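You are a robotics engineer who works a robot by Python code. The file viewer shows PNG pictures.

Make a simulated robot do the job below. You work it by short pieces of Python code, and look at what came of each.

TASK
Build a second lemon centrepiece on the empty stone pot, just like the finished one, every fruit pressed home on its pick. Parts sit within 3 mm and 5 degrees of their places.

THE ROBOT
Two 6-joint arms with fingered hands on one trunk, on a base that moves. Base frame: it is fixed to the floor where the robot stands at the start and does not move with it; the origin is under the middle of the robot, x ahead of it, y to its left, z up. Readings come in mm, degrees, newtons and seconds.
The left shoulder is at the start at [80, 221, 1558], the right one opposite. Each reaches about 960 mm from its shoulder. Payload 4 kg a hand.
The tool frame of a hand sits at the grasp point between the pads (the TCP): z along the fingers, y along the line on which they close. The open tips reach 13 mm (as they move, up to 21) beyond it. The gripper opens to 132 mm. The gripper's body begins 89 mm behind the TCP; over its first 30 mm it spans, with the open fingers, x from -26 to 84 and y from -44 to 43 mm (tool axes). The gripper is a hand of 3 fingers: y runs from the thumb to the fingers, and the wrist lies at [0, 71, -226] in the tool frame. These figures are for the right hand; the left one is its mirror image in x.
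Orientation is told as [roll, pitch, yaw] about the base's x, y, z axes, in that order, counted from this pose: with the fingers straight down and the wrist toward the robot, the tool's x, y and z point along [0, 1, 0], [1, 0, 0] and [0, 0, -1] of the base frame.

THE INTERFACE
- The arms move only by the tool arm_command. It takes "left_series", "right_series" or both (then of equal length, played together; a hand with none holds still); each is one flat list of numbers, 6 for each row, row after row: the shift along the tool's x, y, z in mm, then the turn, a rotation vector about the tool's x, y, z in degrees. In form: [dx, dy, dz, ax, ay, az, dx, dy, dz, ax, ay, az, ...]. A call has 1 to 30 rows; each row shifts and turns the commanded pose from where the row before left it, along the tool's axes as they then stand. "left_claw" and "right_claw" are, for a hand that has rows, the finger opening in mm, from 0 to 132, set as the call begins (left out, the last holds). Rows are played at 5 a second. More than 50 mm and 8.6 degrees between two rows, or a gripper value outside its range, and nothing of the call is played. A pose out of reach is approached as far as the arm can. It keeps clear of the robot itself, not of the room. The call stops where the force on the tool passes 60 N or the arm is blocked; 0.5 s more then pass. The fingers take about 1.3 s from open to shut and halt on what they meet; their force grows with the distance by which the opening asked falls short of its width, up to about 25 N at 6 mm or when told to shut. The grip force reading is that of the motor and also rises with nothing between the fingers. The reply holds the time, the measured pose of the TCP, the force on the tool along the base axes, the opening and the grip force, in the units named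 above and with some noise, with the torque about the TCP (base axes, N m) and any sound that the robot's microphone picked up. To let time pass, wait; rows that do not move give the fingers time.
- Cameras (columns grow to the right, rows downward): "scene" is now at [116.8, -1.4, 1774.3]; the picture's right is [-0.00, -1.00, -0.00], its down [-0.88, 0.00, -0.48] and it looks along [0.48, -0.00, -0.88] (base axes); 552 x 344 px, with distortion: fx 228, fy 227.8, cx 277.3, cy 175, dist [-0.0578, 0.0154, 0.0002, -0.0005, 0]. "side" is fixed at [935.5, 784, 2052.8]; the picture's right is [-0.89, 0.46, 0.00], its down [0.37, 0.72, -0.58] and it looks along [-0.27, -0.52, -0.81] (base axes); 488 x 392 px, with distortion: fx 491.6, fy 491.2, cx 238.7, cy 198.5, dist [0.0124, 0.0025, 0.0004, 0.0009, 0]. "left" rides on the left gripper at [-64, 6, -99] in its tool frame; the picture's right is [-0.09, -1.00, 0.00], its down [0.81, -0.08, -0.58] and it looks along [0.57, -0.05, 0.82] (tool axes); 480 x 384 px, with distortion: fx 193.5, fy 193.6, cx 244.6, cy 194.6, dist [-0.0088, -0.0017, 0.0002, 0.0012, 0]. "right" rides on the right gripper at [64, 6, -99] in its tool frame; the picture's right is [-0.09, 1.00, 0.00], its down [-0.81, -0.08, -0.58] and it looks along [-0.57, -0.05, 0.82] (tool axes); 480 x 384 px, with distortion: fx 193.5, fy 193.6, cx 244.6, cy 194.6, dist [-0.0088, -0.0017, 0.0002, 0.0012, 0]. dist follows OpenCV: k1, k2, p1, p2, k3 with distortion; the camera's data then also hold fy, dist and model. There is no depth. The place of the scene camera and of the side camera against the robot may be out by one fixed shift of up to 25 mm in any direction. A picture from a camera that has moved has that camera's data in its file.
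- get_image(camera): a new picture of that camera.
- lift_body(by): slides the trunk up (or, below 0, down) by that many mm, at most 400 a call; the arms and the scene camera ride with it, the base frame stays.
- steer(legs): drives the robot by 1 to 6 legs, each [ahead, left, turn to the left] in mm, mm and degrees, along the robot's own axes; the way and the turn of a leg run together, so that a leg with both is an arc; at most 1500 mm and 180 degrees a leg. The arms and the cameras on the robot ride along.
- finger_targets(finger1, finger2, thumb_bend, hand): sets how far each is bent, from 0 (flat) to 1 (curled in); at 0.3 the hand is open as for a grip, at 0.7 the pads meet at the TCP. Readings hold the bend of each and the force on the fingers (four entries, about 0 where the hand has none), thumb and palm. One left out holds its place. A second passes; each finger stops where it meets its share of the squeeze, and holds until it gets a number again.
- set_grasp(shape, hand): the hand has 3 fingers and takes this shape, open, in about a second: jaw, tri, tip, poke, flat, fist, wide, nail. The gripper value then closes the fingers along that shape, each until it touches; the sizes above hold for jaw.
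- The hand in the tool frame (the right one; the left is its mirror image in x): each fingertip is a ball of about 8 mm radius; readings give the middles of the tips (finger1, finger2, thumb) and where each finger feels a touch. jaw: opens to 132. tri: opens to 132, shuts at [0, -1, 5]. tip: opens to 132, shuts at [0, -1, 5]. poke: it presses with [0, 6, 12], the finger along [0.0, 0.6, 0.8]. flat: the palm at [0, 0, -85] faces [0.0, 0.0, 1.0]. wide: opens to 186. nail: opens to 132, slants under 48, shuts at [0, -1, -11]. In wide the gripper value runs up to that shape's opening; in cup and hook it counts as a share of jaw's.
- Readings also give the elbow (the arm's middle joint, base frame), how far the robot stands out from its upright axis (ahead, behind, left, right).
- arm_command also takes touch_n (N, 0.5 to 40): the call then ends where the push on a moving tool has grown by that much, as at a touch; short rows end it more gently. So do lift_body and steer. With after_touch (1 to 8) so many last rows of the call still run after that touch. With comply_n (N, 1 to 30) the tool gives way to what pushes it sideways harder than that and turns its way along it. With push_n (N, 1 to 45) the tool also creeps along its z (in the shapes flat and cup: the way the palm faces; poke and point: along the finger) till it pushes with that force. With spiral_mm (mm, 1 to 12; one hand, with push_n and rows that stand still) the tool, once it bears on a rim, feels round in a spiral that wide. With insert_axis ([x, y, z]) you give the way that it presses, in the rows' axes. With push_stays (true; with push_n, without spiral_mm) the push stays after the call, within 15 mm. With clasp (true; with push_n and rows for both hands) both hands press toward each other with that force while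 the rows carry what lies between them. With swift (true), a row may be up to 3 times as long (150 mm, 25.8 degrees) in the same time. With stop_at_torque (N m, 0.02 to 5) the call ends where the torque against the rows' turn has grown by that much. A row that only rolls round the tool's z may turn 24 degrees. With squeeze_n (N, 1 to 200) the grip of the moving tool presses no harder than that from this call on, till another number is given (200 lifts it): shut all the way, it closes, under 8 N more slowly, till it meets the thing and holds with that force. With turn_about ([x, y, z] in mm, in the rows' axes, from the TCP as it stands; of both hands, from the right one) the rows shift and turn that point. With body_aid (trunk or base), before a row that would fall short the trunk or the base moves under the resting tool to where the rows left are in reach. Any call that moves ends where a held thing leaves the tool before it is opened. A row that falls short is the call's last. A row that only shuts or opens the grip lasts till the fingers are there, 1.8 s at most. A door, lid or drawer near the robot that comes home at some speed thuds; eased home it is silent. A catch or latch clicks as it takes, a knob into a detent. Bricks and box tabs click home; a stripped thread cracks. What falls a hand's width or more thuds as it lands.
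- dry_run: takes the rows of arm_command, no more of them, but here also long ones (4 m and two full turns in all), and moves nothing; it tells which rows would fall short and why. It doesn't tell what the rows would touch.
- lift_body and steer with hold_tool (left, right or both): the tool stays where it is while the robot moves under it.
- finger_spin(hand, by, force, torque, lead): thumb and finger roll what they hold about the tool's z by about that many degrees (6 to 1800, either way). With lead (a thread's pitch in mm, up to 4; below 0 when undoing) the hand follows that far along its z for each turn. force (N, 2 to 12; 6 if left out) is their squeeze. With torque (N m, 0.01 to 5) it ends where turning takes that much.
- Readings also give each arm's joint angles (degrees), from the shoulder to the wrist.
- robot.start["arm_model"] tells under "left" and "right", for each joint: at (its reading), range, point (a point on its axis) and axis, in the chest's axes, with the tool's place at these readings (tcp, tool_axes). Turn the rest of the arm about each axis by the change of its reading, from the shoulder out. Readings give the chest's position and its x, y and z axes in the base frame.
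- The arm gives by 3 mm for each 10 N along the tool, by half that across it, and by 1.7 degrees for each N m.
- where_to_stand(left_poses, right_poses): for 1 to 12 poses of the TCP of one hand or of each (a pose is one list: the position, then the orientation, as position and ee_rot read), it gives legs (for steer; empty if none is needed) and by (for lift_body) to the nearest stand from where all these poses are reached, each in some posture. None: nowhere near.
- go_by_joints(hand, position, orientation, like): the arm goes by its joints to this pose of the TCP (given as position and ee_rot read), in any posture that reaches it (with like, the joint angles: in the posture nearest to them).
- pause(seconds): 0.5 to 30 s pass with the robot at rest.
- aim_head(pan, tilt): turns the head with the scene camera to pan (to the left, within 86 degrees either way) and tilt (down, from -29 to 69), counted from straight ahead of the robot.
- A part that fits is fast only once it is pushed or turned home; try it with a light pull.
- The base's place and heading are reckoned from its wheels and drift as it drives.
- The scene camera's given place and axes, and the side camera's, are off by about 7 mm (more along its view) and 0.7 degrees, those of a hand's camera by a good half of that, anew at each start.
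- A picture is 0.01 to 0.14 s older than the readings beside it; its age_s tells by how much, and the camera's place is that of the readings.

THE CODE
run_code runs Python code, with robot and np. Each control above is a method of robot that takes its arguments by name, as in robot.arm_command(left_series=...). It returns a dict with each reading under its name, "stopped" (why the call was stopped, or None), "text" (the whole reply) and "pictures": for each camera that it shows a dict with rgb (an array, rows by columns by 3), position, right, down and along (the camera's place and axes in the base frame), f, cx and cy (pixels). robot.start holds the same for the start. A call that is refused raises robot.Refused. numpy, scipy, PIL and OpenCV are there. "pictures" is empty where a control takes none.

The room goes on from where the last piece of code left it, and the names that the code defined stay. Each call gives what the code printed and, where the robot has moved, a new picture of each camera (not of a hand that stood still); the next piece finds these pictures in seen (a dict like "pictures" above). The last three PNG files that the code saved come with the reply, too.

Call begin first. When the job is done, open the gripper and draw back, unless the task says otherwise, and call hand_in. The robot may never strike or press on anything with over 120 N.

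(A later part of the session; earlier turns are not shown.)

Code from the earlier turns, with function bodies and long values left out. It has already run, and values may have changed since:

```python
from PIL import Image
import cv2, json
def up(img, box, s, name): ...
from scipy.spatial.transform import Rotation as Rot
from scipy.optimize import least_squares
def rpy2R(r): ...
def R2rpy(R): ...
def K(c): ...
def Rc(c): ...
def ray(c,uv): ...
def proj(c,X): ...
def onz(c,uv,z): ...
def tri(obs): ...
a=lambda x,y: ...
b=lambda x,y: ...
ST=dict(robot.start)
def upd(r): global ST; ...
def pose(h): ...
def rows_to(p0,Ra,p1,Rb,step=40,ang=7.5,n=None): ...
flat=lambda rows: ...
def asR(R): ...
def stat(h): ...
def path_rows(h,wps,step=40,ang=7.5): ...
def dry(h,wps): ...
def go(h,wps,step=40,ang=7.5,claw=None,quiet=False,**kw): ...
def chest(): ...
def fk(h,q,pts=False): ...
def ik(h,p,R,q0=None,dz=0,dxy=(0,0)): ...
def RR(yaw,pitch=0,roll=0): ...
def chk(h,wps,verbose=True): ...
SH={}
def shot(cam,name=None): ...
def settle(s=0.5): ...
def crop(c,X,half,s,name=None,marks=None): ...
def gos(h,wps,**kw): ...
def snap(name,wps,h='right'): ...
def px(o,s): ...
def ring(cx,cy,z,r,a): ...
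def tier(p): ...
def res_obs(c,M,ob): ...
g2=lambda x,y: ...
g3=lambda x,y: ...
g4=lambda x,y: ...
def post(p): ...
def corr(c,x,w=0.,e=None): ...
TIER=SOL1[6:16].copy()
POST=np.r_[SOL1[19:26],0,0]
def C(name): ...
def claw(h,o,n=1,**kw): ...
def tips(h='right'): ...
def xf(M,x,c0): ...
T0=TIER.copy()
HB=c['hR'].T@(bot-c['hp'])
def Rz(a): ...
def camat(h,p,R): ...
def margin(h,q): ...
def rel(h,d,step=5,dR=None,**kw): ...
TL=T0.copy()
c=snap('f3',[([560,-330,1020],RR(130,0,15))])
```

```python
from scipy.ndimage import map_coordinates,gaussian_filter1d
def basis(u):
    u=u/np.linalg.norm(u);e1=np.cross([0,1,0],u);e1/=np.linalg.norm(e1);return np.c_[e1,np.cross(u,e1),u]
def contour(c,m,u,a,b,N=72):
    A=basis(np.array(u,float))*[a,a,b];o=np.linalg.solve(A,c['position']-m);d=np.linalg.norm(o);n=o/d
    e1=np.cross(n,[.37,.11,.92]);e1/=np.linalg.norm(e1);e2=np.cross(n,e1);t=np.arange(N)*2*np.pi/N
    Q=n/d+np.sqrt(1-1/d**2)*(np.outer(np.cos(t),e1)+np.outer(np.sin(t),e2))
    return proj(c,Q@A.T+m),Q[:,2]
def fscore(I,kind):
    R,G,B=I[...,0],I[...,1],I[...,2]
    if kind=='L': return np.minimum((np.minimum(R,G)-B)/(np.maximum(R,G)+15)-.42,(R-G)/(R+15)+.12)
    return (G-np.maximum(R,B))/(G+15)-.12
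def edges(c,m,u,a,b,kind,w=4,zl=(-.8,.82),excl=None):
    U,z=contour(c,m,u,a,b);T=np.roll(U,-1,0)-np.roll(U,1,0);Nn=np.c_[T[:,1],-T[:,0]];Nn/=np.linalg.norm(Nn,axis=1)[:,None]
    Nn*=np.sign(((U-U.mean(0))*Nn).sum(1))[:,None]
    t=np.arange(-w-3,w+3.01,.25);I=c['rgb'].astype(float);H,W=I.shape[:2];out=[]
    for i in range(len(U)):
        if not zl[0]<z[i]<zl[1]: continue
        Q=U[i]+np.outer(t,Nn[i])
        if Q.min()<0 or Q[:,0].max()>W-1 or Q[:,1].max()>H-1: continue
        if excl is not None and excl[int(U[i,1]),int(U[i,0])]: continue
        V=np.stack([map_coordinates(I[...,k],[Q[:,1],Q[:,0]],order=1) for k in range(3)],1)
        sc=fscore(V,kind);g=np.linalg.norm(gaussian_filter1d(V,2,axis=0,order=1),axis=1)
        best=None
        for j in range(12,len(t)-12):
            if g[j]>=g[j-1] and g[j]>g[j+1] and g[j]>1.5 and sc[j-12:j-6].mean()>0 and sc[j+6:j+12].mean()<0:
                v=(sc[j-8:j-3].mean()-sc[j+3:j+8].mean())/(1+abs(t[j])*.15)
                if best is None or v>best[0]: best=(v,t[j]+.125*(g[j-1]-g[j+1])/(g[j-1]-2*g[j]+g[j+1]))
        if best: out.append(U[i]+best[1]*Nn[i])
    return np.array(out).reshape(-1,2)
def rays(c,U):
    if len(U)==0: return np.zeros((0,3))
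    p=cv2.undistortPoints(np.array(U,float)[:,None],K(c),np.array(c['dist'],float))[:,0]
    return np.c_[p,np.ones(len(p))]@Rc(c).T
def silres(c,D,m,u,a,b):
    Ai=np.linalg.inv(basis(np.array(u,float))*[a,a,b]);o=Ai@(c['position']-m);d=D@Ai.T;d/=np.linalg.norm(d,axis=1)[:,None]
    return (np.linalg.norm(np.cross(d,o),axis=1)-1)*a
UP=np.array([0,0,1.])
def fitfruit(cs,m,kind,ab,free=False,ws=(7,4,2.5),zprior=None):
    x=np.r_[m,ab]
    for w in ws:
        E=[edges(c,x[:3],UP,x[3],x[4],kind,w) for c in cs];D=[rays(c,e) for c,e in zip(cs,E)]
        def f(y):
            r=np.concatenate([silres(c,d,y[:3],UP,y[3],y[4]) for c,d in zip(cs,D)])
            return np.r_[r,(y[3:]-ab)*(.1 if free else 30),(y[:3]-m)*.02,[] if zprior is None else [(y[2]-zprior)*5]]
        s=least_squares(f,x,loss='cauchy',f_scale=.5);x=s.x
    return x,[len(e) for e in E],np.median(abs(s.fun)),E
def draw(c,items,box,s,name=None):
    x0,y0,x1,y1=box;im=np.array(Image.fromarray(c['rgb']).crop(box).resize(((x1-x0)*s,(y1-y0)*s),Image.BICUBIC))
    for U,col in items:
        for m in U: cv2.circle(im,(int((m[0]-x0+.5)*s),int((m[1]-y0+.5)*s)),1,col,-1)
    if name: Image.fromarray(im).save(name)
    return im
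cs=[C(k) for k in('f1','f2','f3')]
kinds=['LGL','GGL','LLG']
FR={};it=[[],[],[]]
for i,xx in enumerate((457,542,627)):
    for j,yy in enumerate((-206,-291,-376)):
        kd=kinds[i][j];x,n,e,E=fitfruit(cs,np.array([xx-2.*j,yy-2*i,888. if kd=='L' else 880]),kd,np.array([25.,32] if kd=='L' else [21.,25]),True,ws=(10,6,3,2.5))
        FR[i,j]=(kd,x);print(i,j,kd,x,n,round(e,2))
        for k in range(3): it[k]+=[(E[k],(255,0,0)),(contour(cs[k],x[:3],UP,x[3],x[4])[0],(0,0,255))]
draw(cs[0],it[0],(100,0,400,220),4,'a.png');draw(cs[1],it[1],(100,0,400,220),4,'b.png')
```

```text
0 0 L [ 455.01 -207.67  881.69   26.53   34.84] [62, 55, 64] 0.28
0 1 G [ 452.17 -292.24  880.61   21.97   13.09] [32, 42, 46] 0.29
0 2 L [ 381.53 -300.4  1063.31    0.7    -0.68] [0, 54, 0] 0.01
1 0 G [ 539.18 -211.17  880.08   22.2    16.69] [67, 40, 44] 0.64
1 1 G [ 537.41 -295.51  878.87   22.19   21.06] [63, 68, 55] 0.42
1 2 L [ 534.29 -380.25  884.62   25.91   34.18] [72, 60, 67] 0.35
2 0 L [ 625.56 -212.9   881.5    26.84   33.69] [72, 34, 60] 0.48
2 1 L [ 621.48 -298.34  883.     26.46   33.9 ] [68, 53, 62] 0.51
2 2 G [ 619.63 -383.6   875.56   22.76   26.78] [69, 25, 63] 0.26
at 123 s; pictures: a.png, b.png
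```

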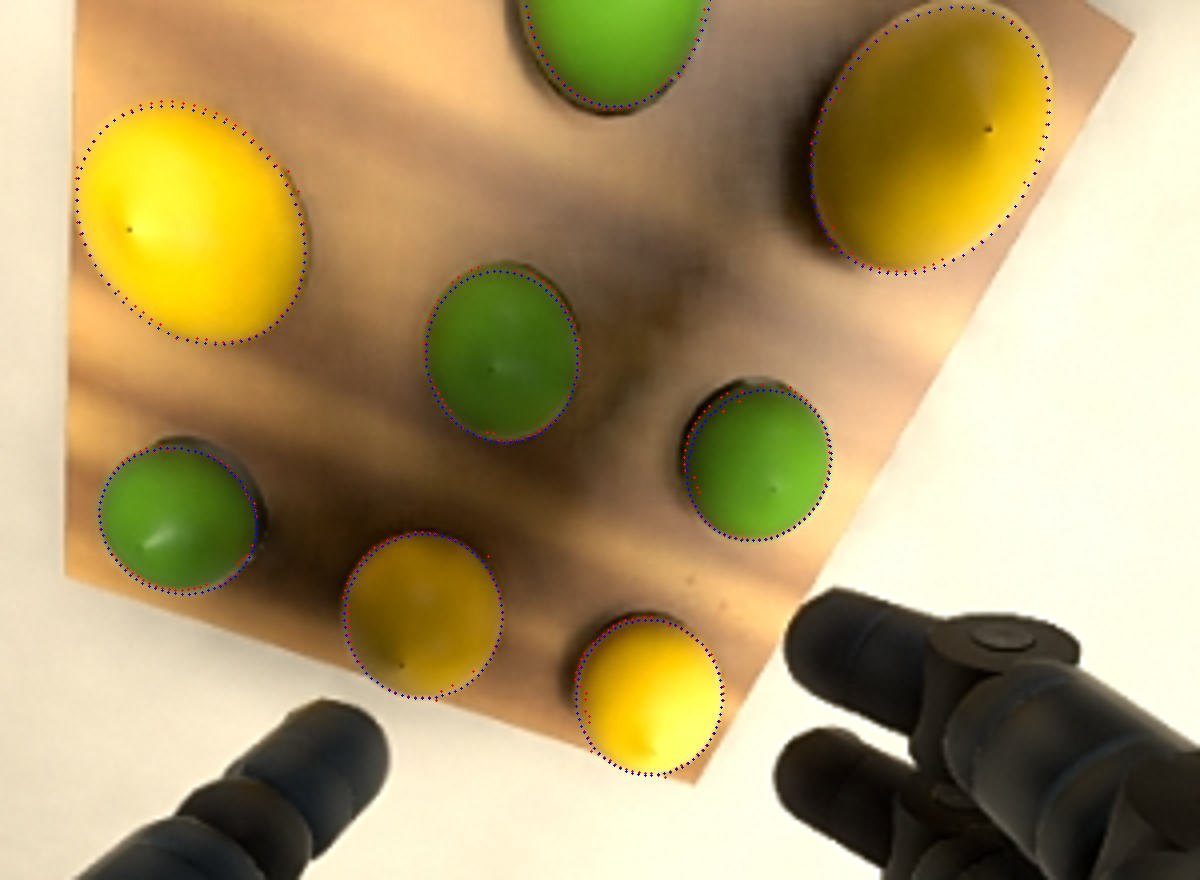

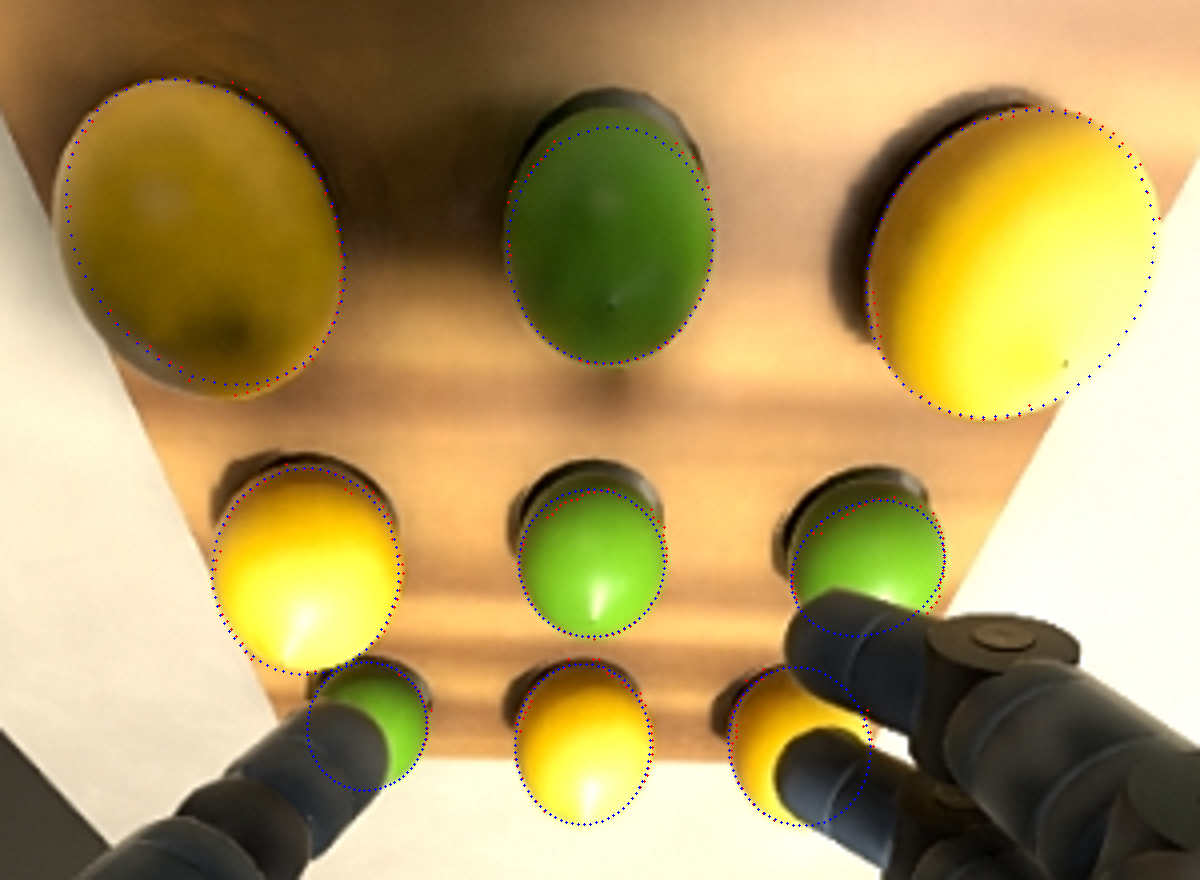

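```python
def fscore(I,kind):
    R,G,B=I[...,0],I[...,1],I[...,2]
    if kind=='L': return np.minimum((np.minimum(R,G)-B)/(np.maximum(R,G)+15)-.42,(R-G)/(R+15)+.12)
    return (G-np.maximum(R,B))/(G+15)-.04
cm=[C(k) for k in('r3','r4','r5')]
q4=lambda x,y:(np.round(proj(SH['r4'],[828,-27,1040])[0])-130)+np.array([(1560-x)/3-.5,(780-y)/3-.5])
q5=lambda x,y:(np.round(proj(SH['r5'],[828,-27,1040])[0])-130)+np.array([(780-x)/3-.5,(780-y)/3-.5])
MP={'toptip':(q4(1177,44),q5(368,96)),'lemtip':(q4(1252,429),q5(356,447)),'lemtip2':(q4(1031,417),q5(261,418)),'limetip':(q4(1146,236),q5(285,293)),'limetip2':(q4(1278,275),q5(437,293)),
'lemdisc':(q4(1235,616),q5(356,601)),'topdisc':(q4(1167,214),q5(369,247)),'limedisc':(q4(1139,385),q5(291,409))}
for k,(u,v) in MP.items(): print(k,*tri([(cm[1],u),(cm[2],v)]))
it=[[],[],[]]
for k,kd,dz in(('toptip','L',36),('lemtip','L',36),('lemtip2','L',36),('limetip','G',28),('limetip2','G',28)):
    X=tri([(cm[1],MP[k][0]),(cm[2],MP[k][1])])[0]-[0,0,dz]
    x,n,e,E=fitfruit(cm,X,kd,np.array([26.3,34] if kd=='L' else [22.4,27]),True,ws=(4,3,2.5));print(k,x,n,round(e,2))
    for j in range(3): it[j]+=[(E[j],(255,0,0)),(contour(cm[j],x[:3],UP,x[3],x[4])[0],(0,0,255))]
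draw(cm[1],it[1],(160,140,320,360),5,'a.png')
for i,xx in enumerate((455,539.5,624)):
    for j,yy in enumerate((-208,-293,-378)):
        kd=kinds[i][j];x,n,e,E=fitfruit(cs,np.array([xx-2.5*j,yy-2.5*i,882.5 if kd=='L' else 876]),kd,np.array([26.3,34] if kd=='L' else [22.4,27]),False,ws=(4,3,2.5),zprior=882.5 if (i,j)==(0,2) else None)
        FR[i,j]=(kd,x);print(i,j,kd,x,n,round(e,2))
```

```text
toptip [ 820.04  -23.1  1181.03] [0.22 0.22]
lemtip [ 772.8   -62.54 1022.65] [0.11 0.11]
lemtip2 [ 782.38   25.28 1021.92] [0.03 0.03]
limetip [ 770.13  -17.92 1089.27] [0.07 0.07]
limetip2 [ 814.32  -73.22 1089.14] [0.2 0.2]
lemdisc [771.79 -62.72 947.47] [0.79 0.79]
topdisc [ 819.65  -23.43 1112.7 ] [0.47 0.47]
limedisc [ 770.17  -18.77 1035.45] [1.08 1.08]
toptip [ 819.44  -23.58 1141.96   26.83   33.71] [36, 41, 38] 0.19
lemtip [772.3  -62.61 984.77  26.86  32.38] [29, 34, 28] 0.26
lemtip2 [780.74  24.24 983.71  26.71  33.57] [26, 26, 30] 0.28
limetip [ 770.04  -18.43 1059.76   22.9    27.43] [12, 23, 29] 0.16
limetip2 [ 814.37  -73.4  1060.81   22.83   25.96] [34, 37, 41] 0.19
0 0 L [ 454.8  -208.22  882.26   26.3    34.  ] [62, 56, 64] 0.29
0 1 G [ 452.12 -292.26  874.2    22.4    27.  ] [33, 60, 40] 0.36
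0 2 L [ 448.92 -377.18  882.49   26.3    34.  ] [0, 46, 0] 0.18
1 0 G [ 539.61 -210.65  874.5    22.4    27.  ] [71, 30, 46] 0.49
1 1 G [ 537.42 -295.32  875.27   22.39   27.  ] [70, 72, 66] 0.44
1 2 L [ 534.29 -380.3   884.53   25.94   34.  ] [72, 60, 66] 0.35
2 0 L [ 624.99 -213.21  882.3    26.31   34.  ] [72, 34, 59] 0.5
2 1 L [ 621.16 -298.34  883.3    26.3    34.  ] [68, 53, 62] 0.51
2 2 G [ 619.66 -383.63  875.47   22.76   27.  ] [72, 32, 71] 0.27
at 123 s; pictures: a.png
```

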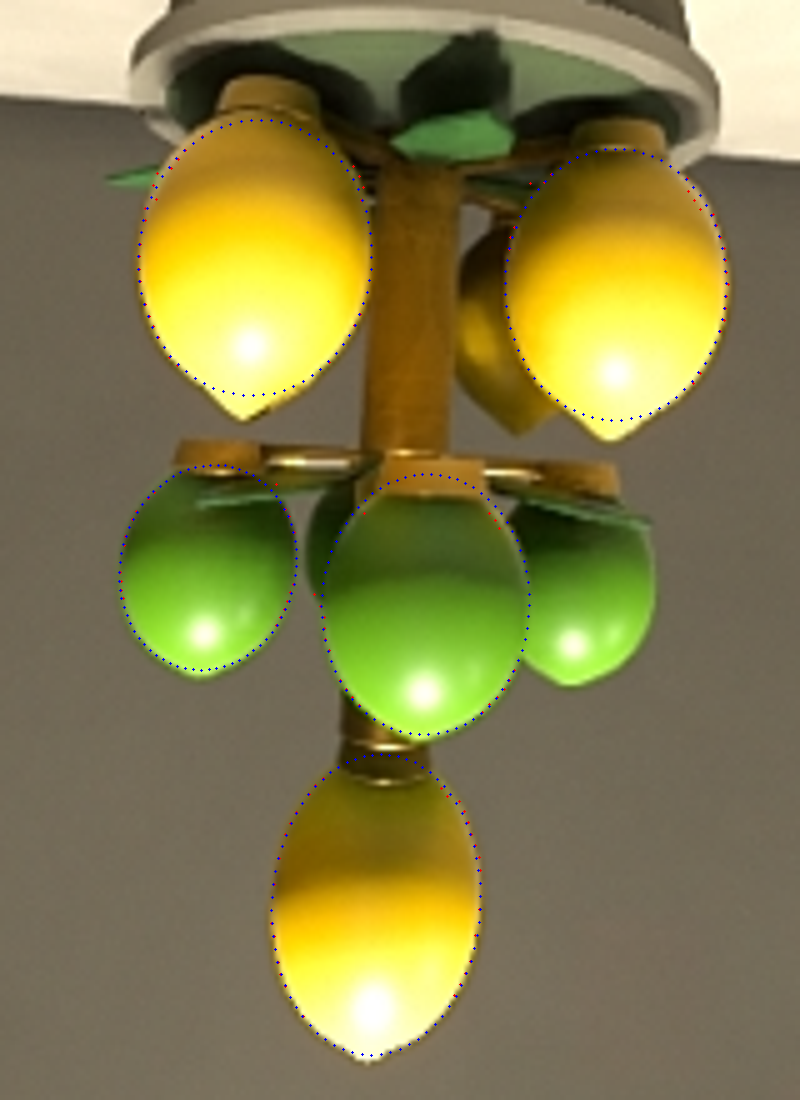

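```python
def onplane_tool(c,uv,ax,val):
    o,d=ray(c,uv);o=c['hR'].T@(o-c['hp']);d=c['hR'].T@d;return o+d*(val-o[ax])/d[ax]
c=C('t3')
for nm,uv,x in(('thumb knuckle',(100,243),12),('thumb knuckle outer',(72,258),12),('f1 dip',(341,160),21),('f1 pip',(412,202),24),('f1 pip outer',(438,212),24),('thumb dip',(172,205),5)): print(nm,onplane_tool(c,uv,0,x))
print(ST['right_joint angles'])
for z in(987,1070,1140,1230):
    print(z)
    for yaw in(110,125,135,150,177,200,210):
        q,e=ik('right',[631,260,z],RR(yaw),[-40,20,0,80,-30,-70,-120]);print('  ',yaw,q.round(),round(e),end=';')
    print()
    for yaw in(-138,-120,-93,-70,-48,-20):
        q,e=ik('right',[631,260,z],RR(yaw),[-35,20,0,80,30,-70,120]);print('  ',yaw,q.round(),round(e),end=';')
    print()
```

```text
thumb knuckle [ 12.   -52.36 -50.85]
thumb knuckle outer [ 12.   -58.61 -57.03]
f1 dip [ 21.    44.41 -18.27]
f1 pip [ 24.    49.94 -53.56]
f1 pip outer [ 24.    53.43 -58.33]
thumb dip [  5.   -36.87 -21.34]
[38.8, 7.6, 0.0, 99.1, 2.5, -76.9, -165.3]
987
   110 [ -43.   35.    0.   52.  -37. -102.  -70.] 0;   125 [-43.  31.   0.  58. -40. -95. -83.] 0;   135 [-44.  28.   0.  62. -40. -90. -91.] 0;   150 [ -43.   25.    0.   68.  -38.  -81. -105.] 0;   177 [ -41.   20.    0.   75.  -29.  -67. -131.] 0;   200 [ -39.   17.    0.   79.  -14.  -59. -158.] 0;   210 [ -37.   17.    0.   80.   -6.  -57. -171.] 0;
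   -138 [-35.  17.   0.  80.   5. -57. 172.] 1;   -120 [-33.  18.   0.  78.  20. -61. 149.] 0;   -93 [-30.  22.   0.  73.  34. -73. 119.] 0;   -70 [-29.  26.   0.  65.  40. -85.  98.] 0;   -48 [-29.  32.   0.  56.  39. -97.  79.] 0;   -20 [ -31.   39.    0.   43.   32. -108.   54.] 0;
1070
   110 [ -43.   34.    0.   67.  -40. -113.  -79.] 0;   125 [ -43.   31.    0.   72.  -41. -105.  -92.] 0;   135 [ -44.   28.    0.   76.  -41. -100. -100.] 0;   150 [ -43.   25.    0.   81.  -38.  -92. -113.] 0;   177 [ -41.   21.    0.   87.  -27.  -79. -137.] 0;   200 [ -39.   19.    0.   91.  -12.  -72. -161.] 0;   210 [ -37.   18.    0.   91.   -5.  -70. -172.] 3;
   -138 [-35.  18.   0.  91.   6. -70. 172.] 6;   -120 [-33.  19.   0.  90.  18. -73. 154.] 0;   -93 [-30.  23.   0.  85.  33. -84. 127.] 0;   -70 [-29.  27.   0.  78.  40. -96. 107.] 0;   -48 [ -29.   31.    0.   71.   41. -108.   88.] 0;   -20 [ -31.   40.    0.   53.   34. -115.   61.] 27;
1140
   110 [ -42.   36.    0.   73.  -42. -115.  -86.] 30;   125 [ -43.   33.    0.   80.  -44. -113.  -99.] 0;   135 [ -44.   31.    0.   83.  -42. -108. -107.] 0;   150 [ -43.   28.    0.   88.  -39. -100. -119.] 0;   177 [ -41.   24.    0.   95.  -27.  -88. -142.] 0;   200 [ -39.   22.    0.   98.  -12.  -82. -164.] 0;   210 [ -38.   22.    0.   98.   -6.  -81. -172.] 8;
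   -138 [-35.  22.   0.  98.   6. -80. 172.] 11;   -120 [-33.  23.   0.  97.  17. -83. 157.] 0;   -93 [-30.  26.   0.  92.  33. -93. 132.] 0;   -70 [ -29.   30.    0.   86.   41. -104.  114.] 0;   -48 [ -29.   34.    0.   79.   44. -115.   96.] 1;   -20 [ -31.   57.    0.   31.   34. -115.   60.] 68;
1230
   110 [ -42.   40.    0.   78.  -47. -115.  -95.] 75;   125 [ -43.   37.    0.   85.  -47. -115. -108.] 34;   135 [ -43.   37.    0.   89.  -46. -115. -116.] 7;   150 [ -43.   34.    0.   94.  -41. -109. -127.] 0;   177 [ -41.   31.    0.  101.  -27.  -99. -148.] 0;   200 [ -39.   29.    0.  104.  -12.  -94. -166.] 0;   210 [ -38.   29.    0.  104.   -6.  -93. -172.] 14;
   -138 [-35.  29.   0. 104.   6. -93. 172.] 17;   -120 [-33.  30.   0. 103.  17. -96. 160.] 0;   -93 [ -30.   32.    0.   98.   34. -103.  139.] 0;   -70 [ -29.   36.    0.   92.   44. -113.  122.] 0;   -48 [ -30.   38.    0.   83.   47. -115.  105.] 45;   -20 [ -31.   79.    0.    2.   33. -115.   56.] 85;
at 123 s; pictures: none, as the robot has not moved
```

```python
AB={'L':np.array([26.5,33.7]),'G':np.array([22.6,26.8])};ZC={'L':882.5,'G':875.};TIPH={'L':38.3,'G':29.2};BOT={'L':31.5,'G':25.}
def hand(h='right'):
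    c=C(shot(h));return c
def servo(h,p,R,tol=.6,n=2,step=20):
    for i in range(n):
        c=C(shot(h));d=np.array(p)-c['hp'];dR=R@c['hR'].T
        if np.linalg.norm(d)<tol and np.linalg.norm(Rot.from_matrix(dR).as_rotvec())<.006: return c
        rel(h,d,step=step,dR=dR,quiet=True);settle()
    return C(shot(h))
def approach(ij,yaw=133,via=()):
    kd,x=FR[ij];m=np.r_[x[:2],ZC[kd]];R=RR(yaw)
    r=gos('right',list(via)+[(m+[0,0,85],R)],claw=2*AB[kd][0]+20,quiet=True)
    if r is None or r['stopped']: return None
    settle();c=C(shot('right','hov'))
    x,n,e,E=fitfruit([c],m,kd,AB[kd],ws=(4,3,2.5),zprior=ZC[kd]);print('fruit',x,n,round(e,2),'shift',x[:3]-m)
    if n[0]<25 or np.linalg.norm(x[:2]-m[:2])>5: print('bad fit');return None
    m=x[:3];c=servo('right',m+[0,0,45],R)
    r=rel('right',m+[0,0,6]-c['hp'],step=6,touch_n=4,quiet=True);settle();c=C(shot('right','pre'));stat('right')
    x,n,e,E=fitfruit([c],m,kd,AB[kd],ws=(4,3,2.5));print('fruit in hand frame',c['hR'].T@(x[:3]-c['hp']),n,round(e,2))
    draw(c,[(E[0],(255,0,0)),(contour(c,x[:3],UP,x[3],x[4])[0],(0,0,255)),(proj(c,x[:3]+UP*TIPH[kd]),(255,0,255))],(165,105,325,265),6,'a.png')
    return x[:3]
m=approach((0,0),via=[([500,-260,1010],RR(130))])
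```

```text
fruit [ 455.4  -208.23  882.5    26.24   33.7 ] [72] 0.11 shift [ 0.6  -0.01 -0.  ]
right t 130.8 p [455.0, -208.6, 888.3] r [-0.2, -0.1, 132.8] F [0.1, -0.3, 0.2] T [-0.01, 0.01, 0.02] open 72.0 g 0.0 q [21.2, -20.2, 0.0, 103.2, -21.7, -48.3, -144.4] stop None
fruit in hand frame [-1.79 -0.29  8.46] [53] 0.17
at 131 s; pictures: scene, right, side, a.png
```

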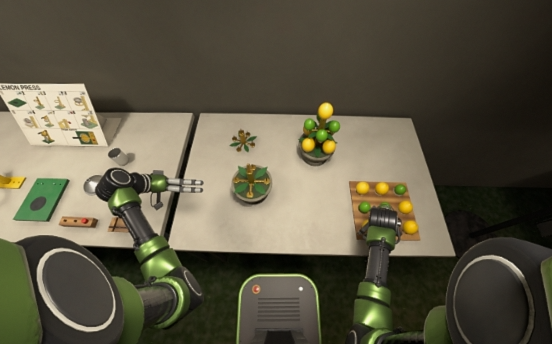

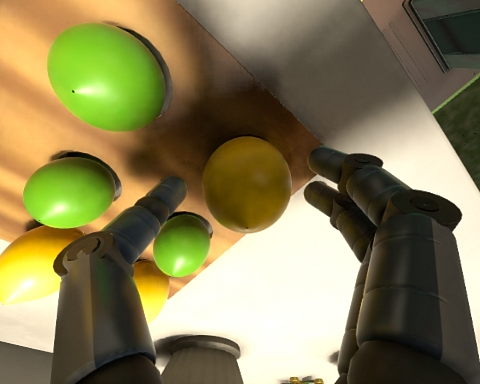

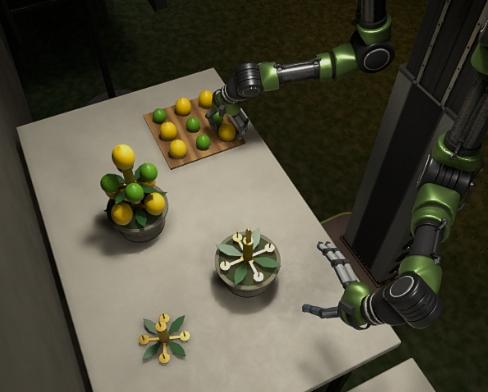

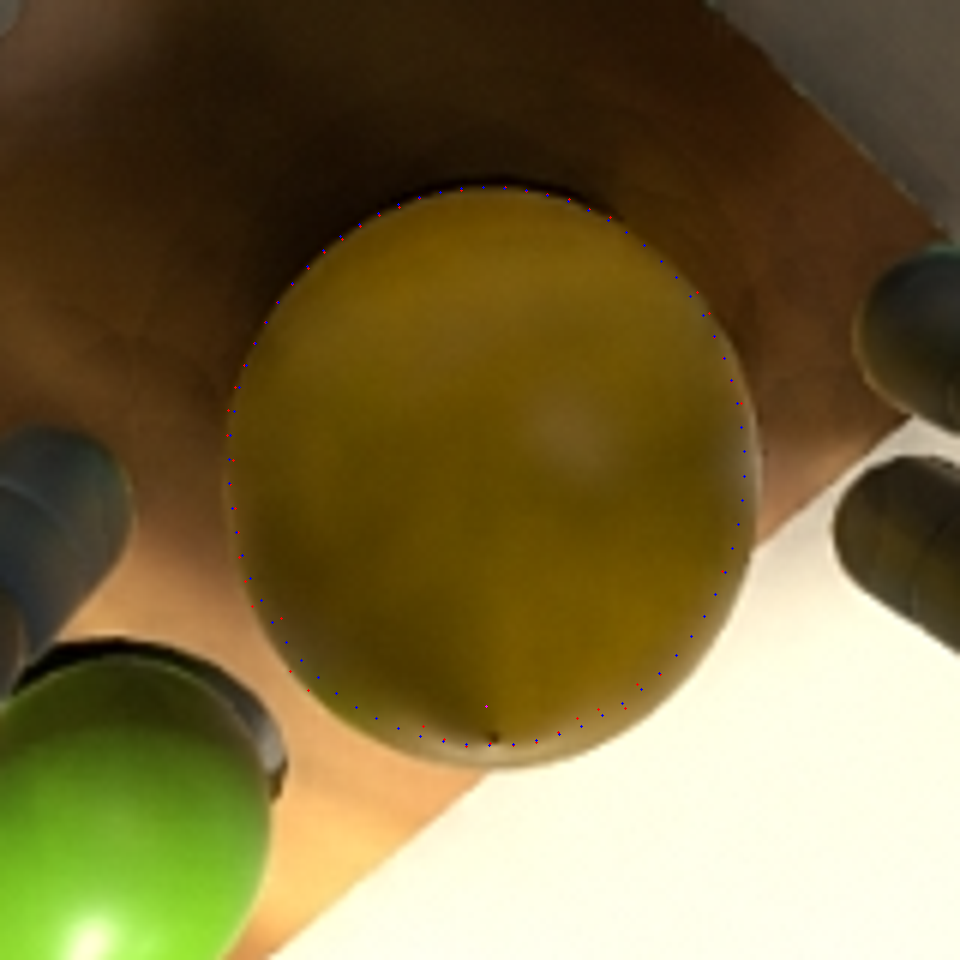

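```python
def edges(c,m,u,a,b,kind,w=4,zl=(-.8,.82),excl=None):
    U,z=contour(c,m,u,a,b);T=np.roll(U,-1,0)-np.roll(U,1,0);Nn=np.c_[T[:,1],-T[:,0]];Nn/=np.linalg.norm(Nn,axis=1)[:,None]
    Nn*=np.sign(((U-U.mean(0))*Nn).sum(1))[:,None]
    t=np.arange(-w-3,w+3.01,.25);I=np.sqrt(c['rgb'].astype(float)+8)*20;I0=c['rgb'].astype(float);H,W=I.shape[:2];out=[]
    for i in range(len(U)):
        if not zl[0]<z[i]<zl[1]: continue
        Q=U[i]+np.outer(t,Nn[i])
        if Q.min()<1 or Q[:,0].max()>W-2 or Q[:,1].max()>H-2: continue
        if excl is not None and excl[int(U[i,1]),int(U[i,0])]: continue
        Tn=np.array([-Nn[i,1],Nn[i,0]])
        V=sum(np.stack([map_coordinates(I0[...,k],[Q[:,1]+o*Tn[1],Q[:,0]+o*Tn[0]],order=1) for k in range(3)],1) for o in(-1,0,1))/3
        sc=fscore(V,kind);g=np.linalg.norm(gaussian_filter1d(V,2,axis=0,order=1),axis=1)
        best=None
        for j in range(12,len(t)-12):
            if g[j]>=g[j-1] and g[j]>g[j+1] and g[j]>1.0 and sc[j-12:j-6].mean()>(-.2 if kind=='L' else -.06):
                rel_=g[j]/(np.linalg.norm(V[j-6])+60)
                ds=sc[j-9:j-4].mean()-sc[j+4:j+9].mean()
                v=np.sqrt(rel_)*np.clip(ds+.08,.01,.25)/(1+abs(t[j])*.12)
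                if best is None or v>best[0]: best=(v,t[j]+.125*(g[j-1]-g[j+1])/(g[j-1]-2*g[j]+g[j+1]))
        if best: out.append(U[i]+best[1]*Nn[i])
    return np.array(out).reshape(-1,2)
c=C('pre');kd='L'
x,n,e,E=fitfruit([c,C('hov'),cs[0],cs[1]],np.array([455,-208,882.5]),kd,AB[kd],True,ws=(6,4,2.5));print(x,c['hR'].T@(x[:3]-c['hp']),n,e)
print('tip',tri([(c,px((165,105),6)(494,738)),(cs[0],px((110,0),4)(949,129)),(cs[1],px((110,0),4)(1026,363))]))
draw(c,[(E[0],(255,0,0)),(contour(c,x[:3],UP,x[3],x[4])[0],(0,0,255)),(proj(c,x[:3]+UP*TIPH[kd]),(255,0,255))],(185,125,305,245),8,'a.png')
for i,xx in enumerate((455,539.5,624)):
    for j,yy in enumerate((-208,-293,-378)):
        kd=kinds[i][j];x,n,e,E=fitfruit(cs,np.r_[FR[i,j][1][:2],ZC[kd]],kd,AB[kd],(i,j)!=(0,2),ws=(4,3,2.5),zprior=882.5 if (i,j)==(0,2) else None)
        print(i,j,kd,x,n,round(e,2))
```

```text
[ 454.92 -208.47  883.03   25.91   36.49] [ 0.38 -0.14  5.62] [69, 72, 61, 69] 0.274129282348222
tip (array([ 454.25, -208.43,  923.58]), array([0.81, 0.5 , 0.75]))
0 0 L [ 455.07 -207.43  881.53   26.72   34.89] [61, 72, 72] 0.24
0 1 G [ 452.07 -292.51  875.54   22.98   22.71] [32, 71, 48] 0.25
0 2 L [ 449.07 -377.42  882.51   26.5    33.7 ] [0, 72, 0] 0.12
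1 0 G [ 539.49 -210.8   876.49   22.46   23.45] [72, 48, 60] 0.4
1 1 G [ 537.21 -295.34  876.43   22.37   24.99] [72, 72, 72] 0.44
1 2 L [ 534.99 -380.58  879.95   26.76   38.61] [72, 64, 72] 0.49
2 0 L [ 625.49 -212.86  879.5    26.95   36.71] [72, 34, 66] 0.44
2 1 L [ 622.45 -298.42  880.55   26.77   37.38] [72, 56, 72] 0.48
2 2 G [ 619.47 -383.59  875.78   23.     25.48] [72, 46, 72] 0.37
at 131 s; pictures: a.png
```

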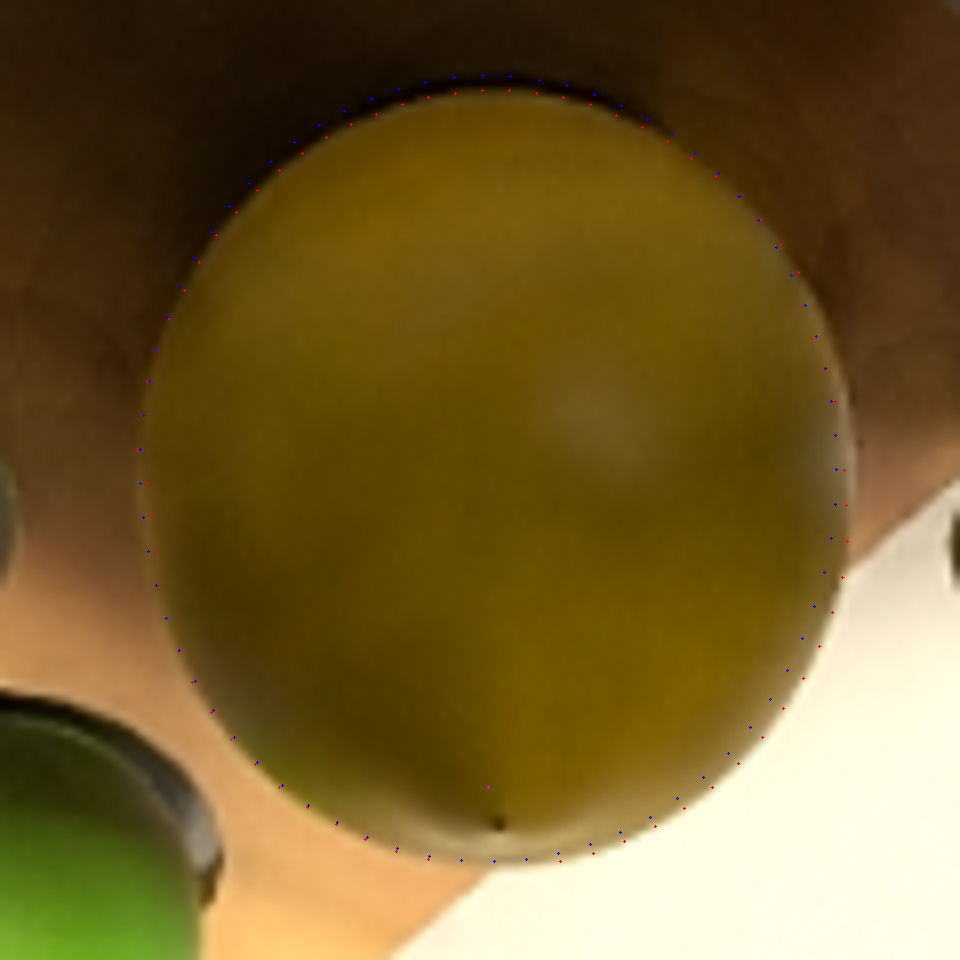

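```python
c=C('pre');m=np.array([455,-208.4,883.5]);E=edges(c,m,UP,26.5,34,'L',4);D=rays(c,E);tp=px((185,125),8)(499,824)
def f(y): return np.r_[silres(c,D,y[:3],UP,26.5,y[3]),(proj(c,y[:3]+UP*y[4])[0]-tp)*1.5]
s=least_squares(f,np.r_[m,34,38],loss='cauchy',f_scale=.4);print(s.x,c['hR'].T@(s.x[:3]-c['hp']),np.median(abs(s.fun)),s.fun[-2:])
claw('right',0,3,squeeze_n=6);stat('right');tips()
claw('right',0,6,squeeze_n=20);stat('right');tips();print(ST['right_touch'])
r=rel('right',[0,0,20],step=5);r=rel('right',[0,0,80],step=20);settle();tips()
c=C(shot('right','h1'));crop(c,(245,185),60,8,'a.png')
```

```text
[ 455.41 -207.42  884.08   34.18   39.11] [-0.69  0.3   4.57] 0.0843912874812725 [-0.21  0.  ]
right t 132.8 p [454.9, -208.6, 888.2] r [-0.2, -0.1, 132.8] F [0.4, 1.3, 1.1] T [0.01, 0.0, 0.02] open 46.1 g 5.9 q [21.3, -20.2, 0.0, 103.3, -21.7, -48.2, -144.4] stop None
  tips [[11.4, 30.7, 5.7], [-12.7, 31.8, 5.2], [-0.1, -32.3, 4.9]] ff [1.9, 2.5, 0.0, 0.0, 4.7, 0.1]
right t 134.1 p [454.9, -208.6, 888.0] r [-0.2, -0.2, 132.8] F [0.3, 0.6, 0.0] T [0.01, -0.02, 0.01] open 44.2 g 20.4 q [21.2, -20.2, 0.0, 103.2, -21.7, -48.2, -144.4] stop None
  tips [[11.9, 29.1, 5.4], [-12.1, 29.5, 4.6], [0.1, -29.2, 3.5]] ff [8.1, 8.7, 0.0, 0.0, 17.3, 0.1]
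[[9.1, 24.7, 4.5], [-8.9, 24.8, 4.7], [0.1, -23.9, 4.0]]
right t 135.4 p [456.0, -208.6, 909.5] r [-0.2, -0.1, 132.8] F [0.2, 0.1, -1.4] T [-0.02, 0.02, 0.03] open 44.2 g 20.1 q [21.2, -20.9, 0.0, 107.2, -20.7, -51.3, -146.0] stop None
right t 136.7 p [457.6, -209.4, 988.7] r [-0.2, -0.1, 132.8] F [-0.2, -0.9, -0.1] T [-0.05, 0.04, -0.01] open 44.2 g 19.5 q [21.4, -21.2, 0.0, 120.9, -17.8, -63.9, -151.4] stop None
  tips [[11.9, 29.1, 5.4], [-12.1, 29.5, 4.6], [0.1, -29.2, 3.5]] ff [8.3, 8.8, 0.0, 0.0, 17.5, 0.0]
a.png origin 185 125 scale 8
at 137 s; pictures: scene, right, side, a.png
```

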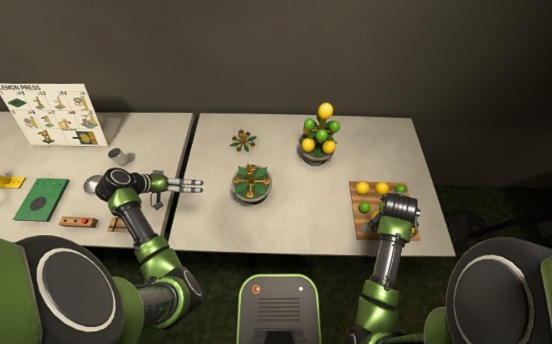

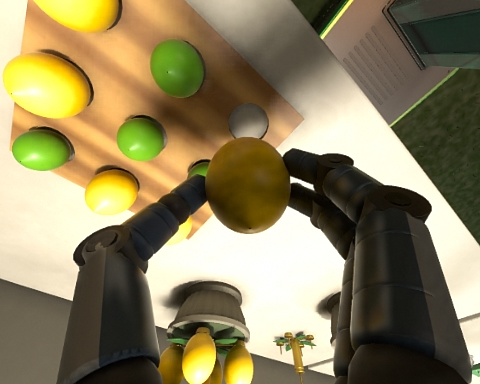

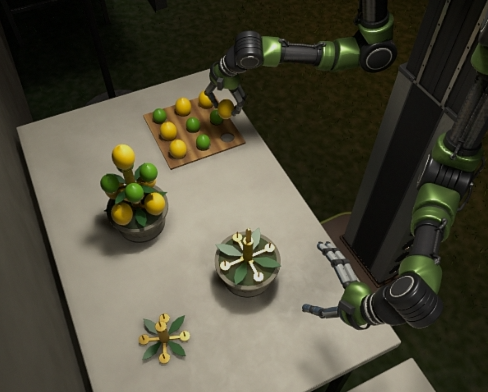

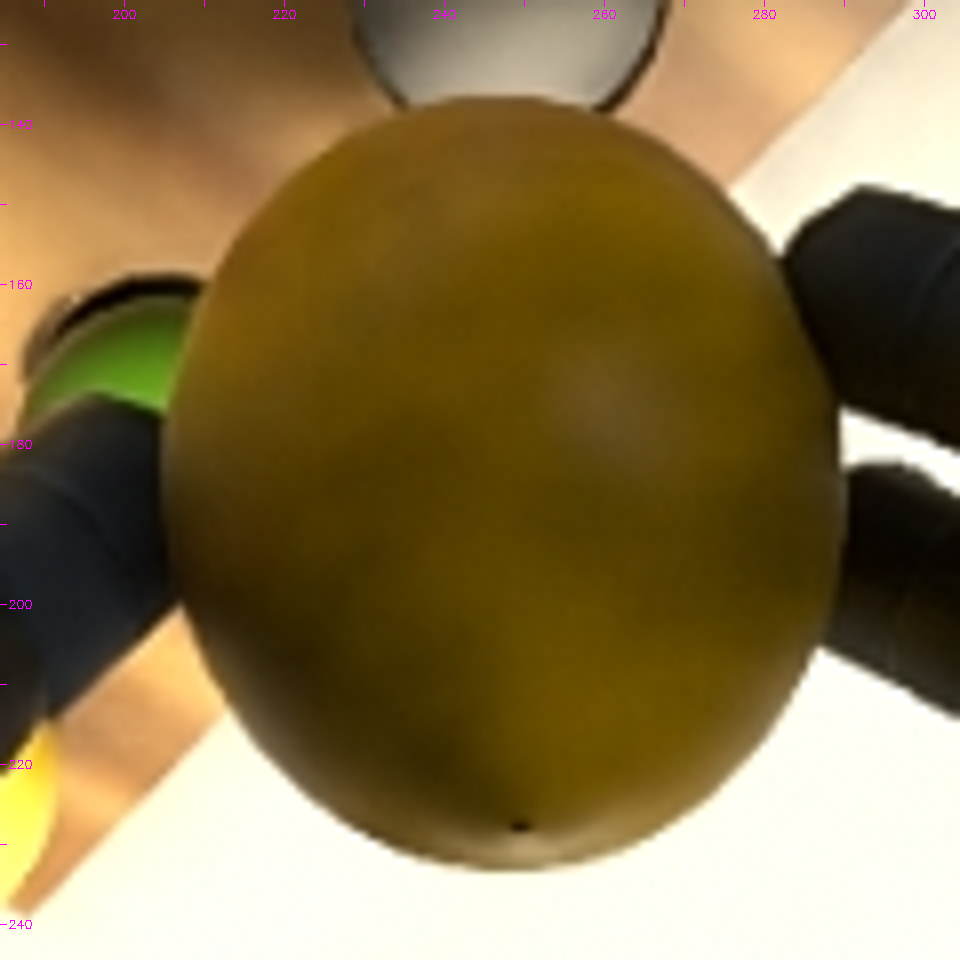

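```python
gos('right',[([480,-100,1080],RR(140,0)),([560,150,1190],RR(165,0,20)),([560,330,1170],RR(177,0,55))]);settle();tips()
c=C(shot('right'));cl=C(shot('left','lb'));crop(cl,c['hp'],40,10,'a.png')
```

```text
right t 141.9 p [557.3, 330.5, 1169.3] r [-55.1, -2.3, 178.1] F [0.6, -0.2, -1.2] T [0.03, 0.02, 0.03] open 43.9 g 19.8 q [-35.6, 1.6, 0.0, 114.8, 8.3, -54.5, -120.8] stop None
  tips [[11.9, 29.1, 5.4], [-11.9, 29.2, 5.2], [0.1, -29.2, 3.5]] ff [8.9, 8.8, 0.0, 0.0, 17.7, 0.0]
a.png origin 76 158 scale 10
at 142 s; pictures: scene, right, side, a.png
```

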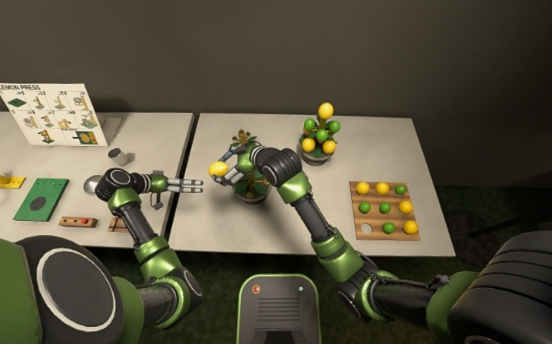

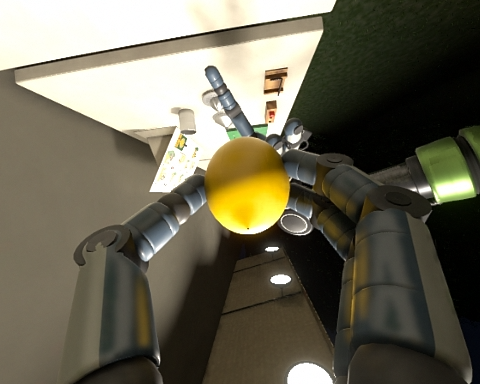

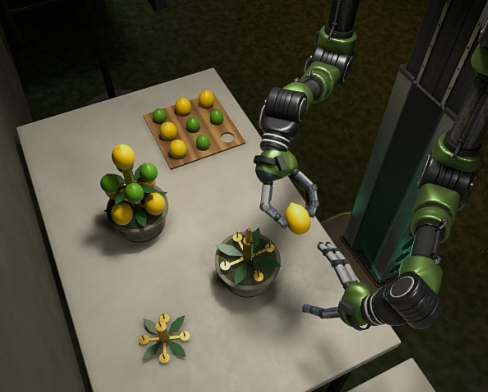

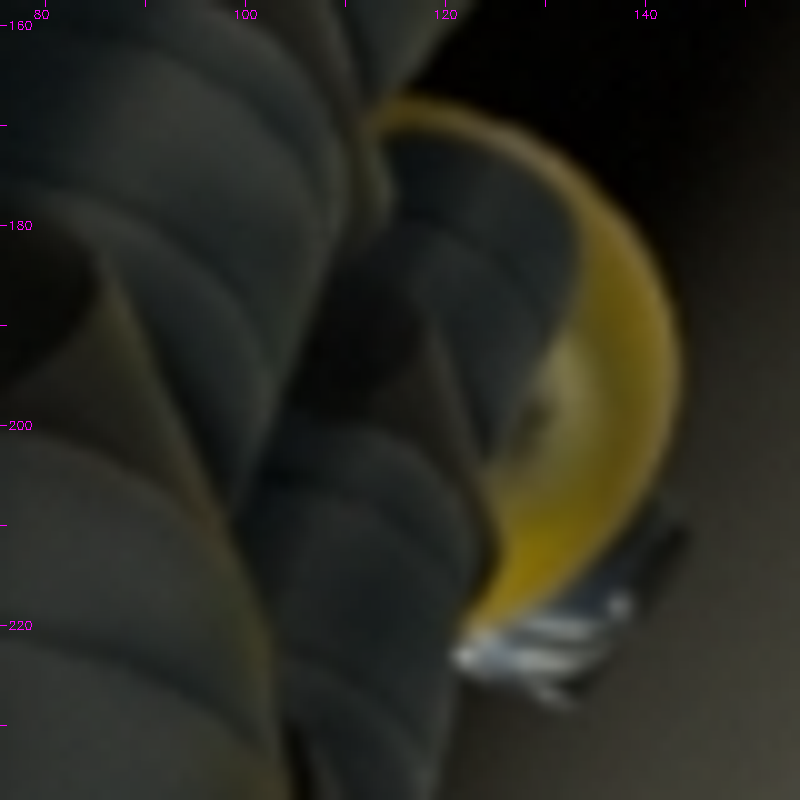

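```python
gos('left',[([560,465,1090],RR(-120,-10,-65)),([560,465,1160],RR(-125,-10,-65))]);settle()
c=C(shot('right'));cl=C(shot('left','lb'));crop(cl,c['hp'],35,12,'a.png')
```

```text
left t 143.5 p [559.9, 465.3, 1158.3] r [54.4, -44.4, -142.6] F [0.0, -0.5, -0.7] T [0.02, -0.03, 0.04] open 132.1 g 0.1 q [41.4, 5.6, 0.0, 110.2, 40.6, -103.9, -131.6] stop None
a.png origin 149 107 scale 12
at 144 s; pictures: scene, left, side, a.png
```

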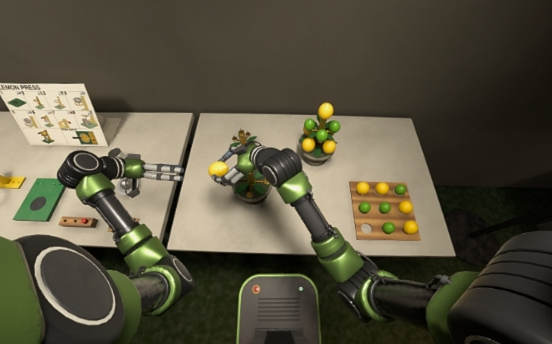

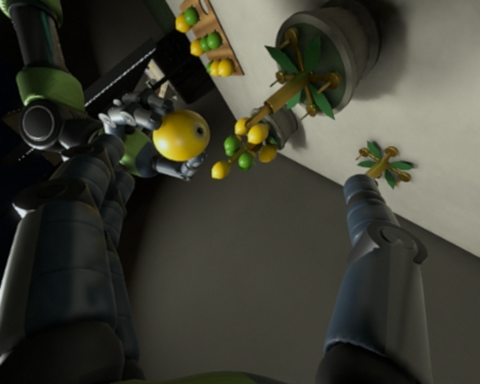

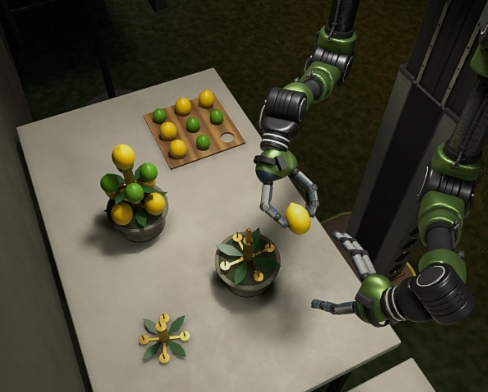

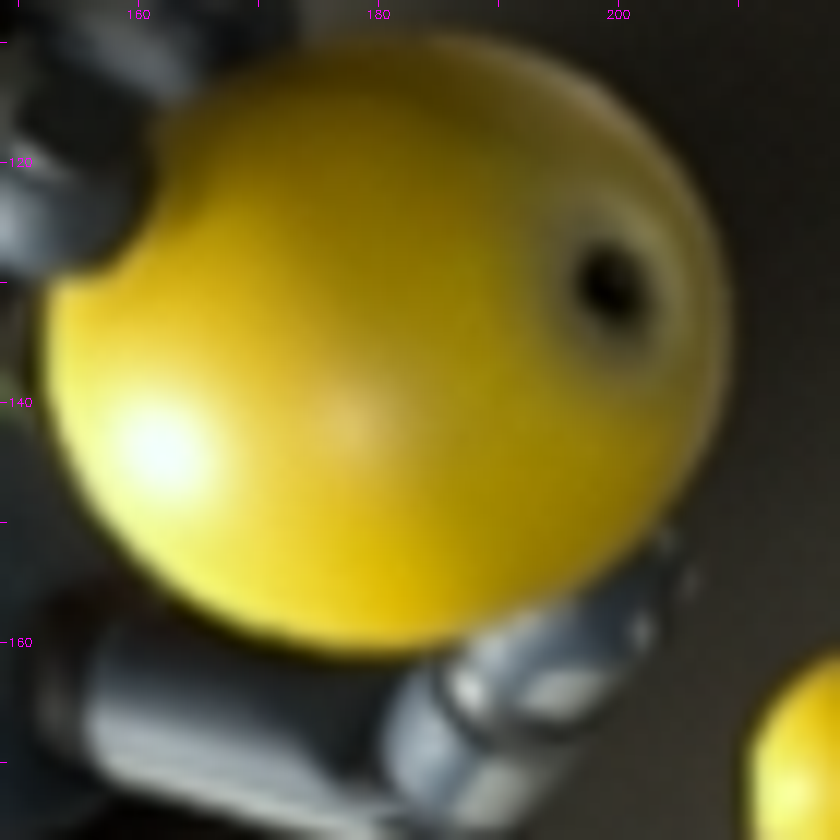

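```python
from scipy.ndimage import gaussian_filter
AB['L']=np.array([26.5,34.2]);TIPH['L']=39.1;ZC['L']=883.5
def finddot(c,uv,w=9):
    g=np.log(c['rgb'][...,:2].astype(float).sum(2)+10);d=gaussian_filter(g,1.8)-gaussian_filter(g,.7)
    # blob, not edge: smallest Hessian eigenvalue
    gs=gaussian_filter(g,.9);gy,gx=np.gradient(gs);gyy,gyx=np.gradient(gy);gxy,gxx=np.gradient(gx)
    lam=(gxx+gyy)/2-np.sqrt(((gxx-gyy)/2)**2+gxy**2)
    x0,y0=int(round(uv[0])),int(round(uv[1]));S=lam[y0-w:y0+w+1,x0-w:x0+w+1];j,i=np.unravel_index(np.argmax(S),S.shape);X,Y=x0-w+i,y0-w+j
    W=np.clip(d[Y-1:Y+2,X-1:X+2],0,None)+1e-9;yy,xx=np.mgrid[-1:2,-1:2]
    return np.array([X+(W*xx).sum()/W.sum(),Y+(W*yy).sum()/W.sum()]),S.max()
def inhand(c,kd,name=None,tip=None,m0=(0,0,5.)):
    a,b=AB[kd];hp,hR=c['hp'],c['hR'];x=np.r_[m0,0,0]
    U=lambda y:hR@np.array([y[3],y[4],-1.])/np.sqrt(1+y[3]**2+y[4]**2)
    sc=None
    for w in(5,3,2.5):
        m=hp+hR@x[:3];E=edges(c,m,U(x),a,b,kd,w);D=rays(c,E)
        if tip is None or sc is not None: tp,sc=finddot(c,proj(c,m+U(x)*TIPH[kd])[0],7)
        else: tp=np.array(tip)
        f=lambda y:np.r_[silres(c,D,hp+hR@y[:3],U(y),a,b),(proj(c,hp+hR@y[:3]+U(y)*TIPH[kd])[0]-tp)*1.5,y[3:]*2,(y[0])*.3]
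        s=least_squares(f,x,loss='cauchy',f_scale=.4,x_scale=[1,1,1,.03,.03]);x=s.x
    u=hR.T@U(x);m=hp+hR@x[:3]
    print('in hand: centre',x[:3],'tilt deg',np.degrees(x[3:]),'n',len(E),'res',round(np.median(abs(s.fun)),2),'dot',tp,sc and round(sc,3))
    if name: draw(c,[(E,(255,0,0)),(contour(c,m,U(x),a,b)[0],(0,0,255)),([tp],(0,255,255)),(proj(c,m+U(x)*TIPH[kd]),(255,0,255))],(185,125,305,245),6,name)
    return x[:3],u
def upright(u,yaw):
    R=RR(yaw);v=R@u;ax=np.cross(v,UP);return Rot.from_rotvec(ax/max(np.linalg.norm(ax),1e-9)*np.arcsin(np.linalg.norm(ax))).as_matrix()@R
inhand(C('h1'),'L');inhand(c,'L')
PK=tier(TL)['tip'];print(PK)
gos('right',[([590,230,1190],RR(177,0,15)),([PK[3,0],PK[3,1],1150],RR(177)),([PK[3,0],PK[3,1],1080],RR(177))])
gos('left',[([560,440,1060],RR(-120,-10,-65))]);settle()
c=C(shot('right','k1'));hm,hu=inhand(c,'L','b.png')
crop(c,PK[3],40,10,'a.png',marks=np.vstack(list(tier(TL).values())))
```

```text
in hand: centre [-3.04  0.62  7.83] tilt deg [-7.39  0.65] n 63 res 0.13 dot [249.21 227.57] 0.096
in hand: centre [-2.61  0.29  7.2 ] tilt deg [-1.91  0.44] n 63 res 0.18 dot [247.63 228.03] 0.109
[[693.4  256.82 978.88]
 [634.17 322.06 978.88]
 [568.94 262.84 978.88]
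 [628.16 197.6  978.88]]
right t 146.6 p [627.5, 199.8, 1082.1] r [0.3, -0.4, 177.1] F [0.2, 0.1, -1.4] T [-0.02, 0.03, -0.01] open 44.0 g 19.3 q [-36.0, 15.3, 0.0, 98.3, -24.1, -81.7, -144.5] stop None
left t 147.9 p [561.4, 442.5, 1059.2] r [51.1, -48.6, -138.0] F [-0.1, 0.4, -0.7] T [-0.01, 0.0, -0.01] open 132.1 g 0.1 q [38.1, 1.0, 0.0, 99.4, 36.2, -92.3, -135.1] stop None
in hand: centre [-3.55  0.1   8.72] tilt deg [-10.33   0.03] n 63 res 0.15 dot [247.75 227.75] 0.133
a.png origin 205 90 scale 10
at 148 s; pictures: scene, right, left, side, b.png, a.png
```

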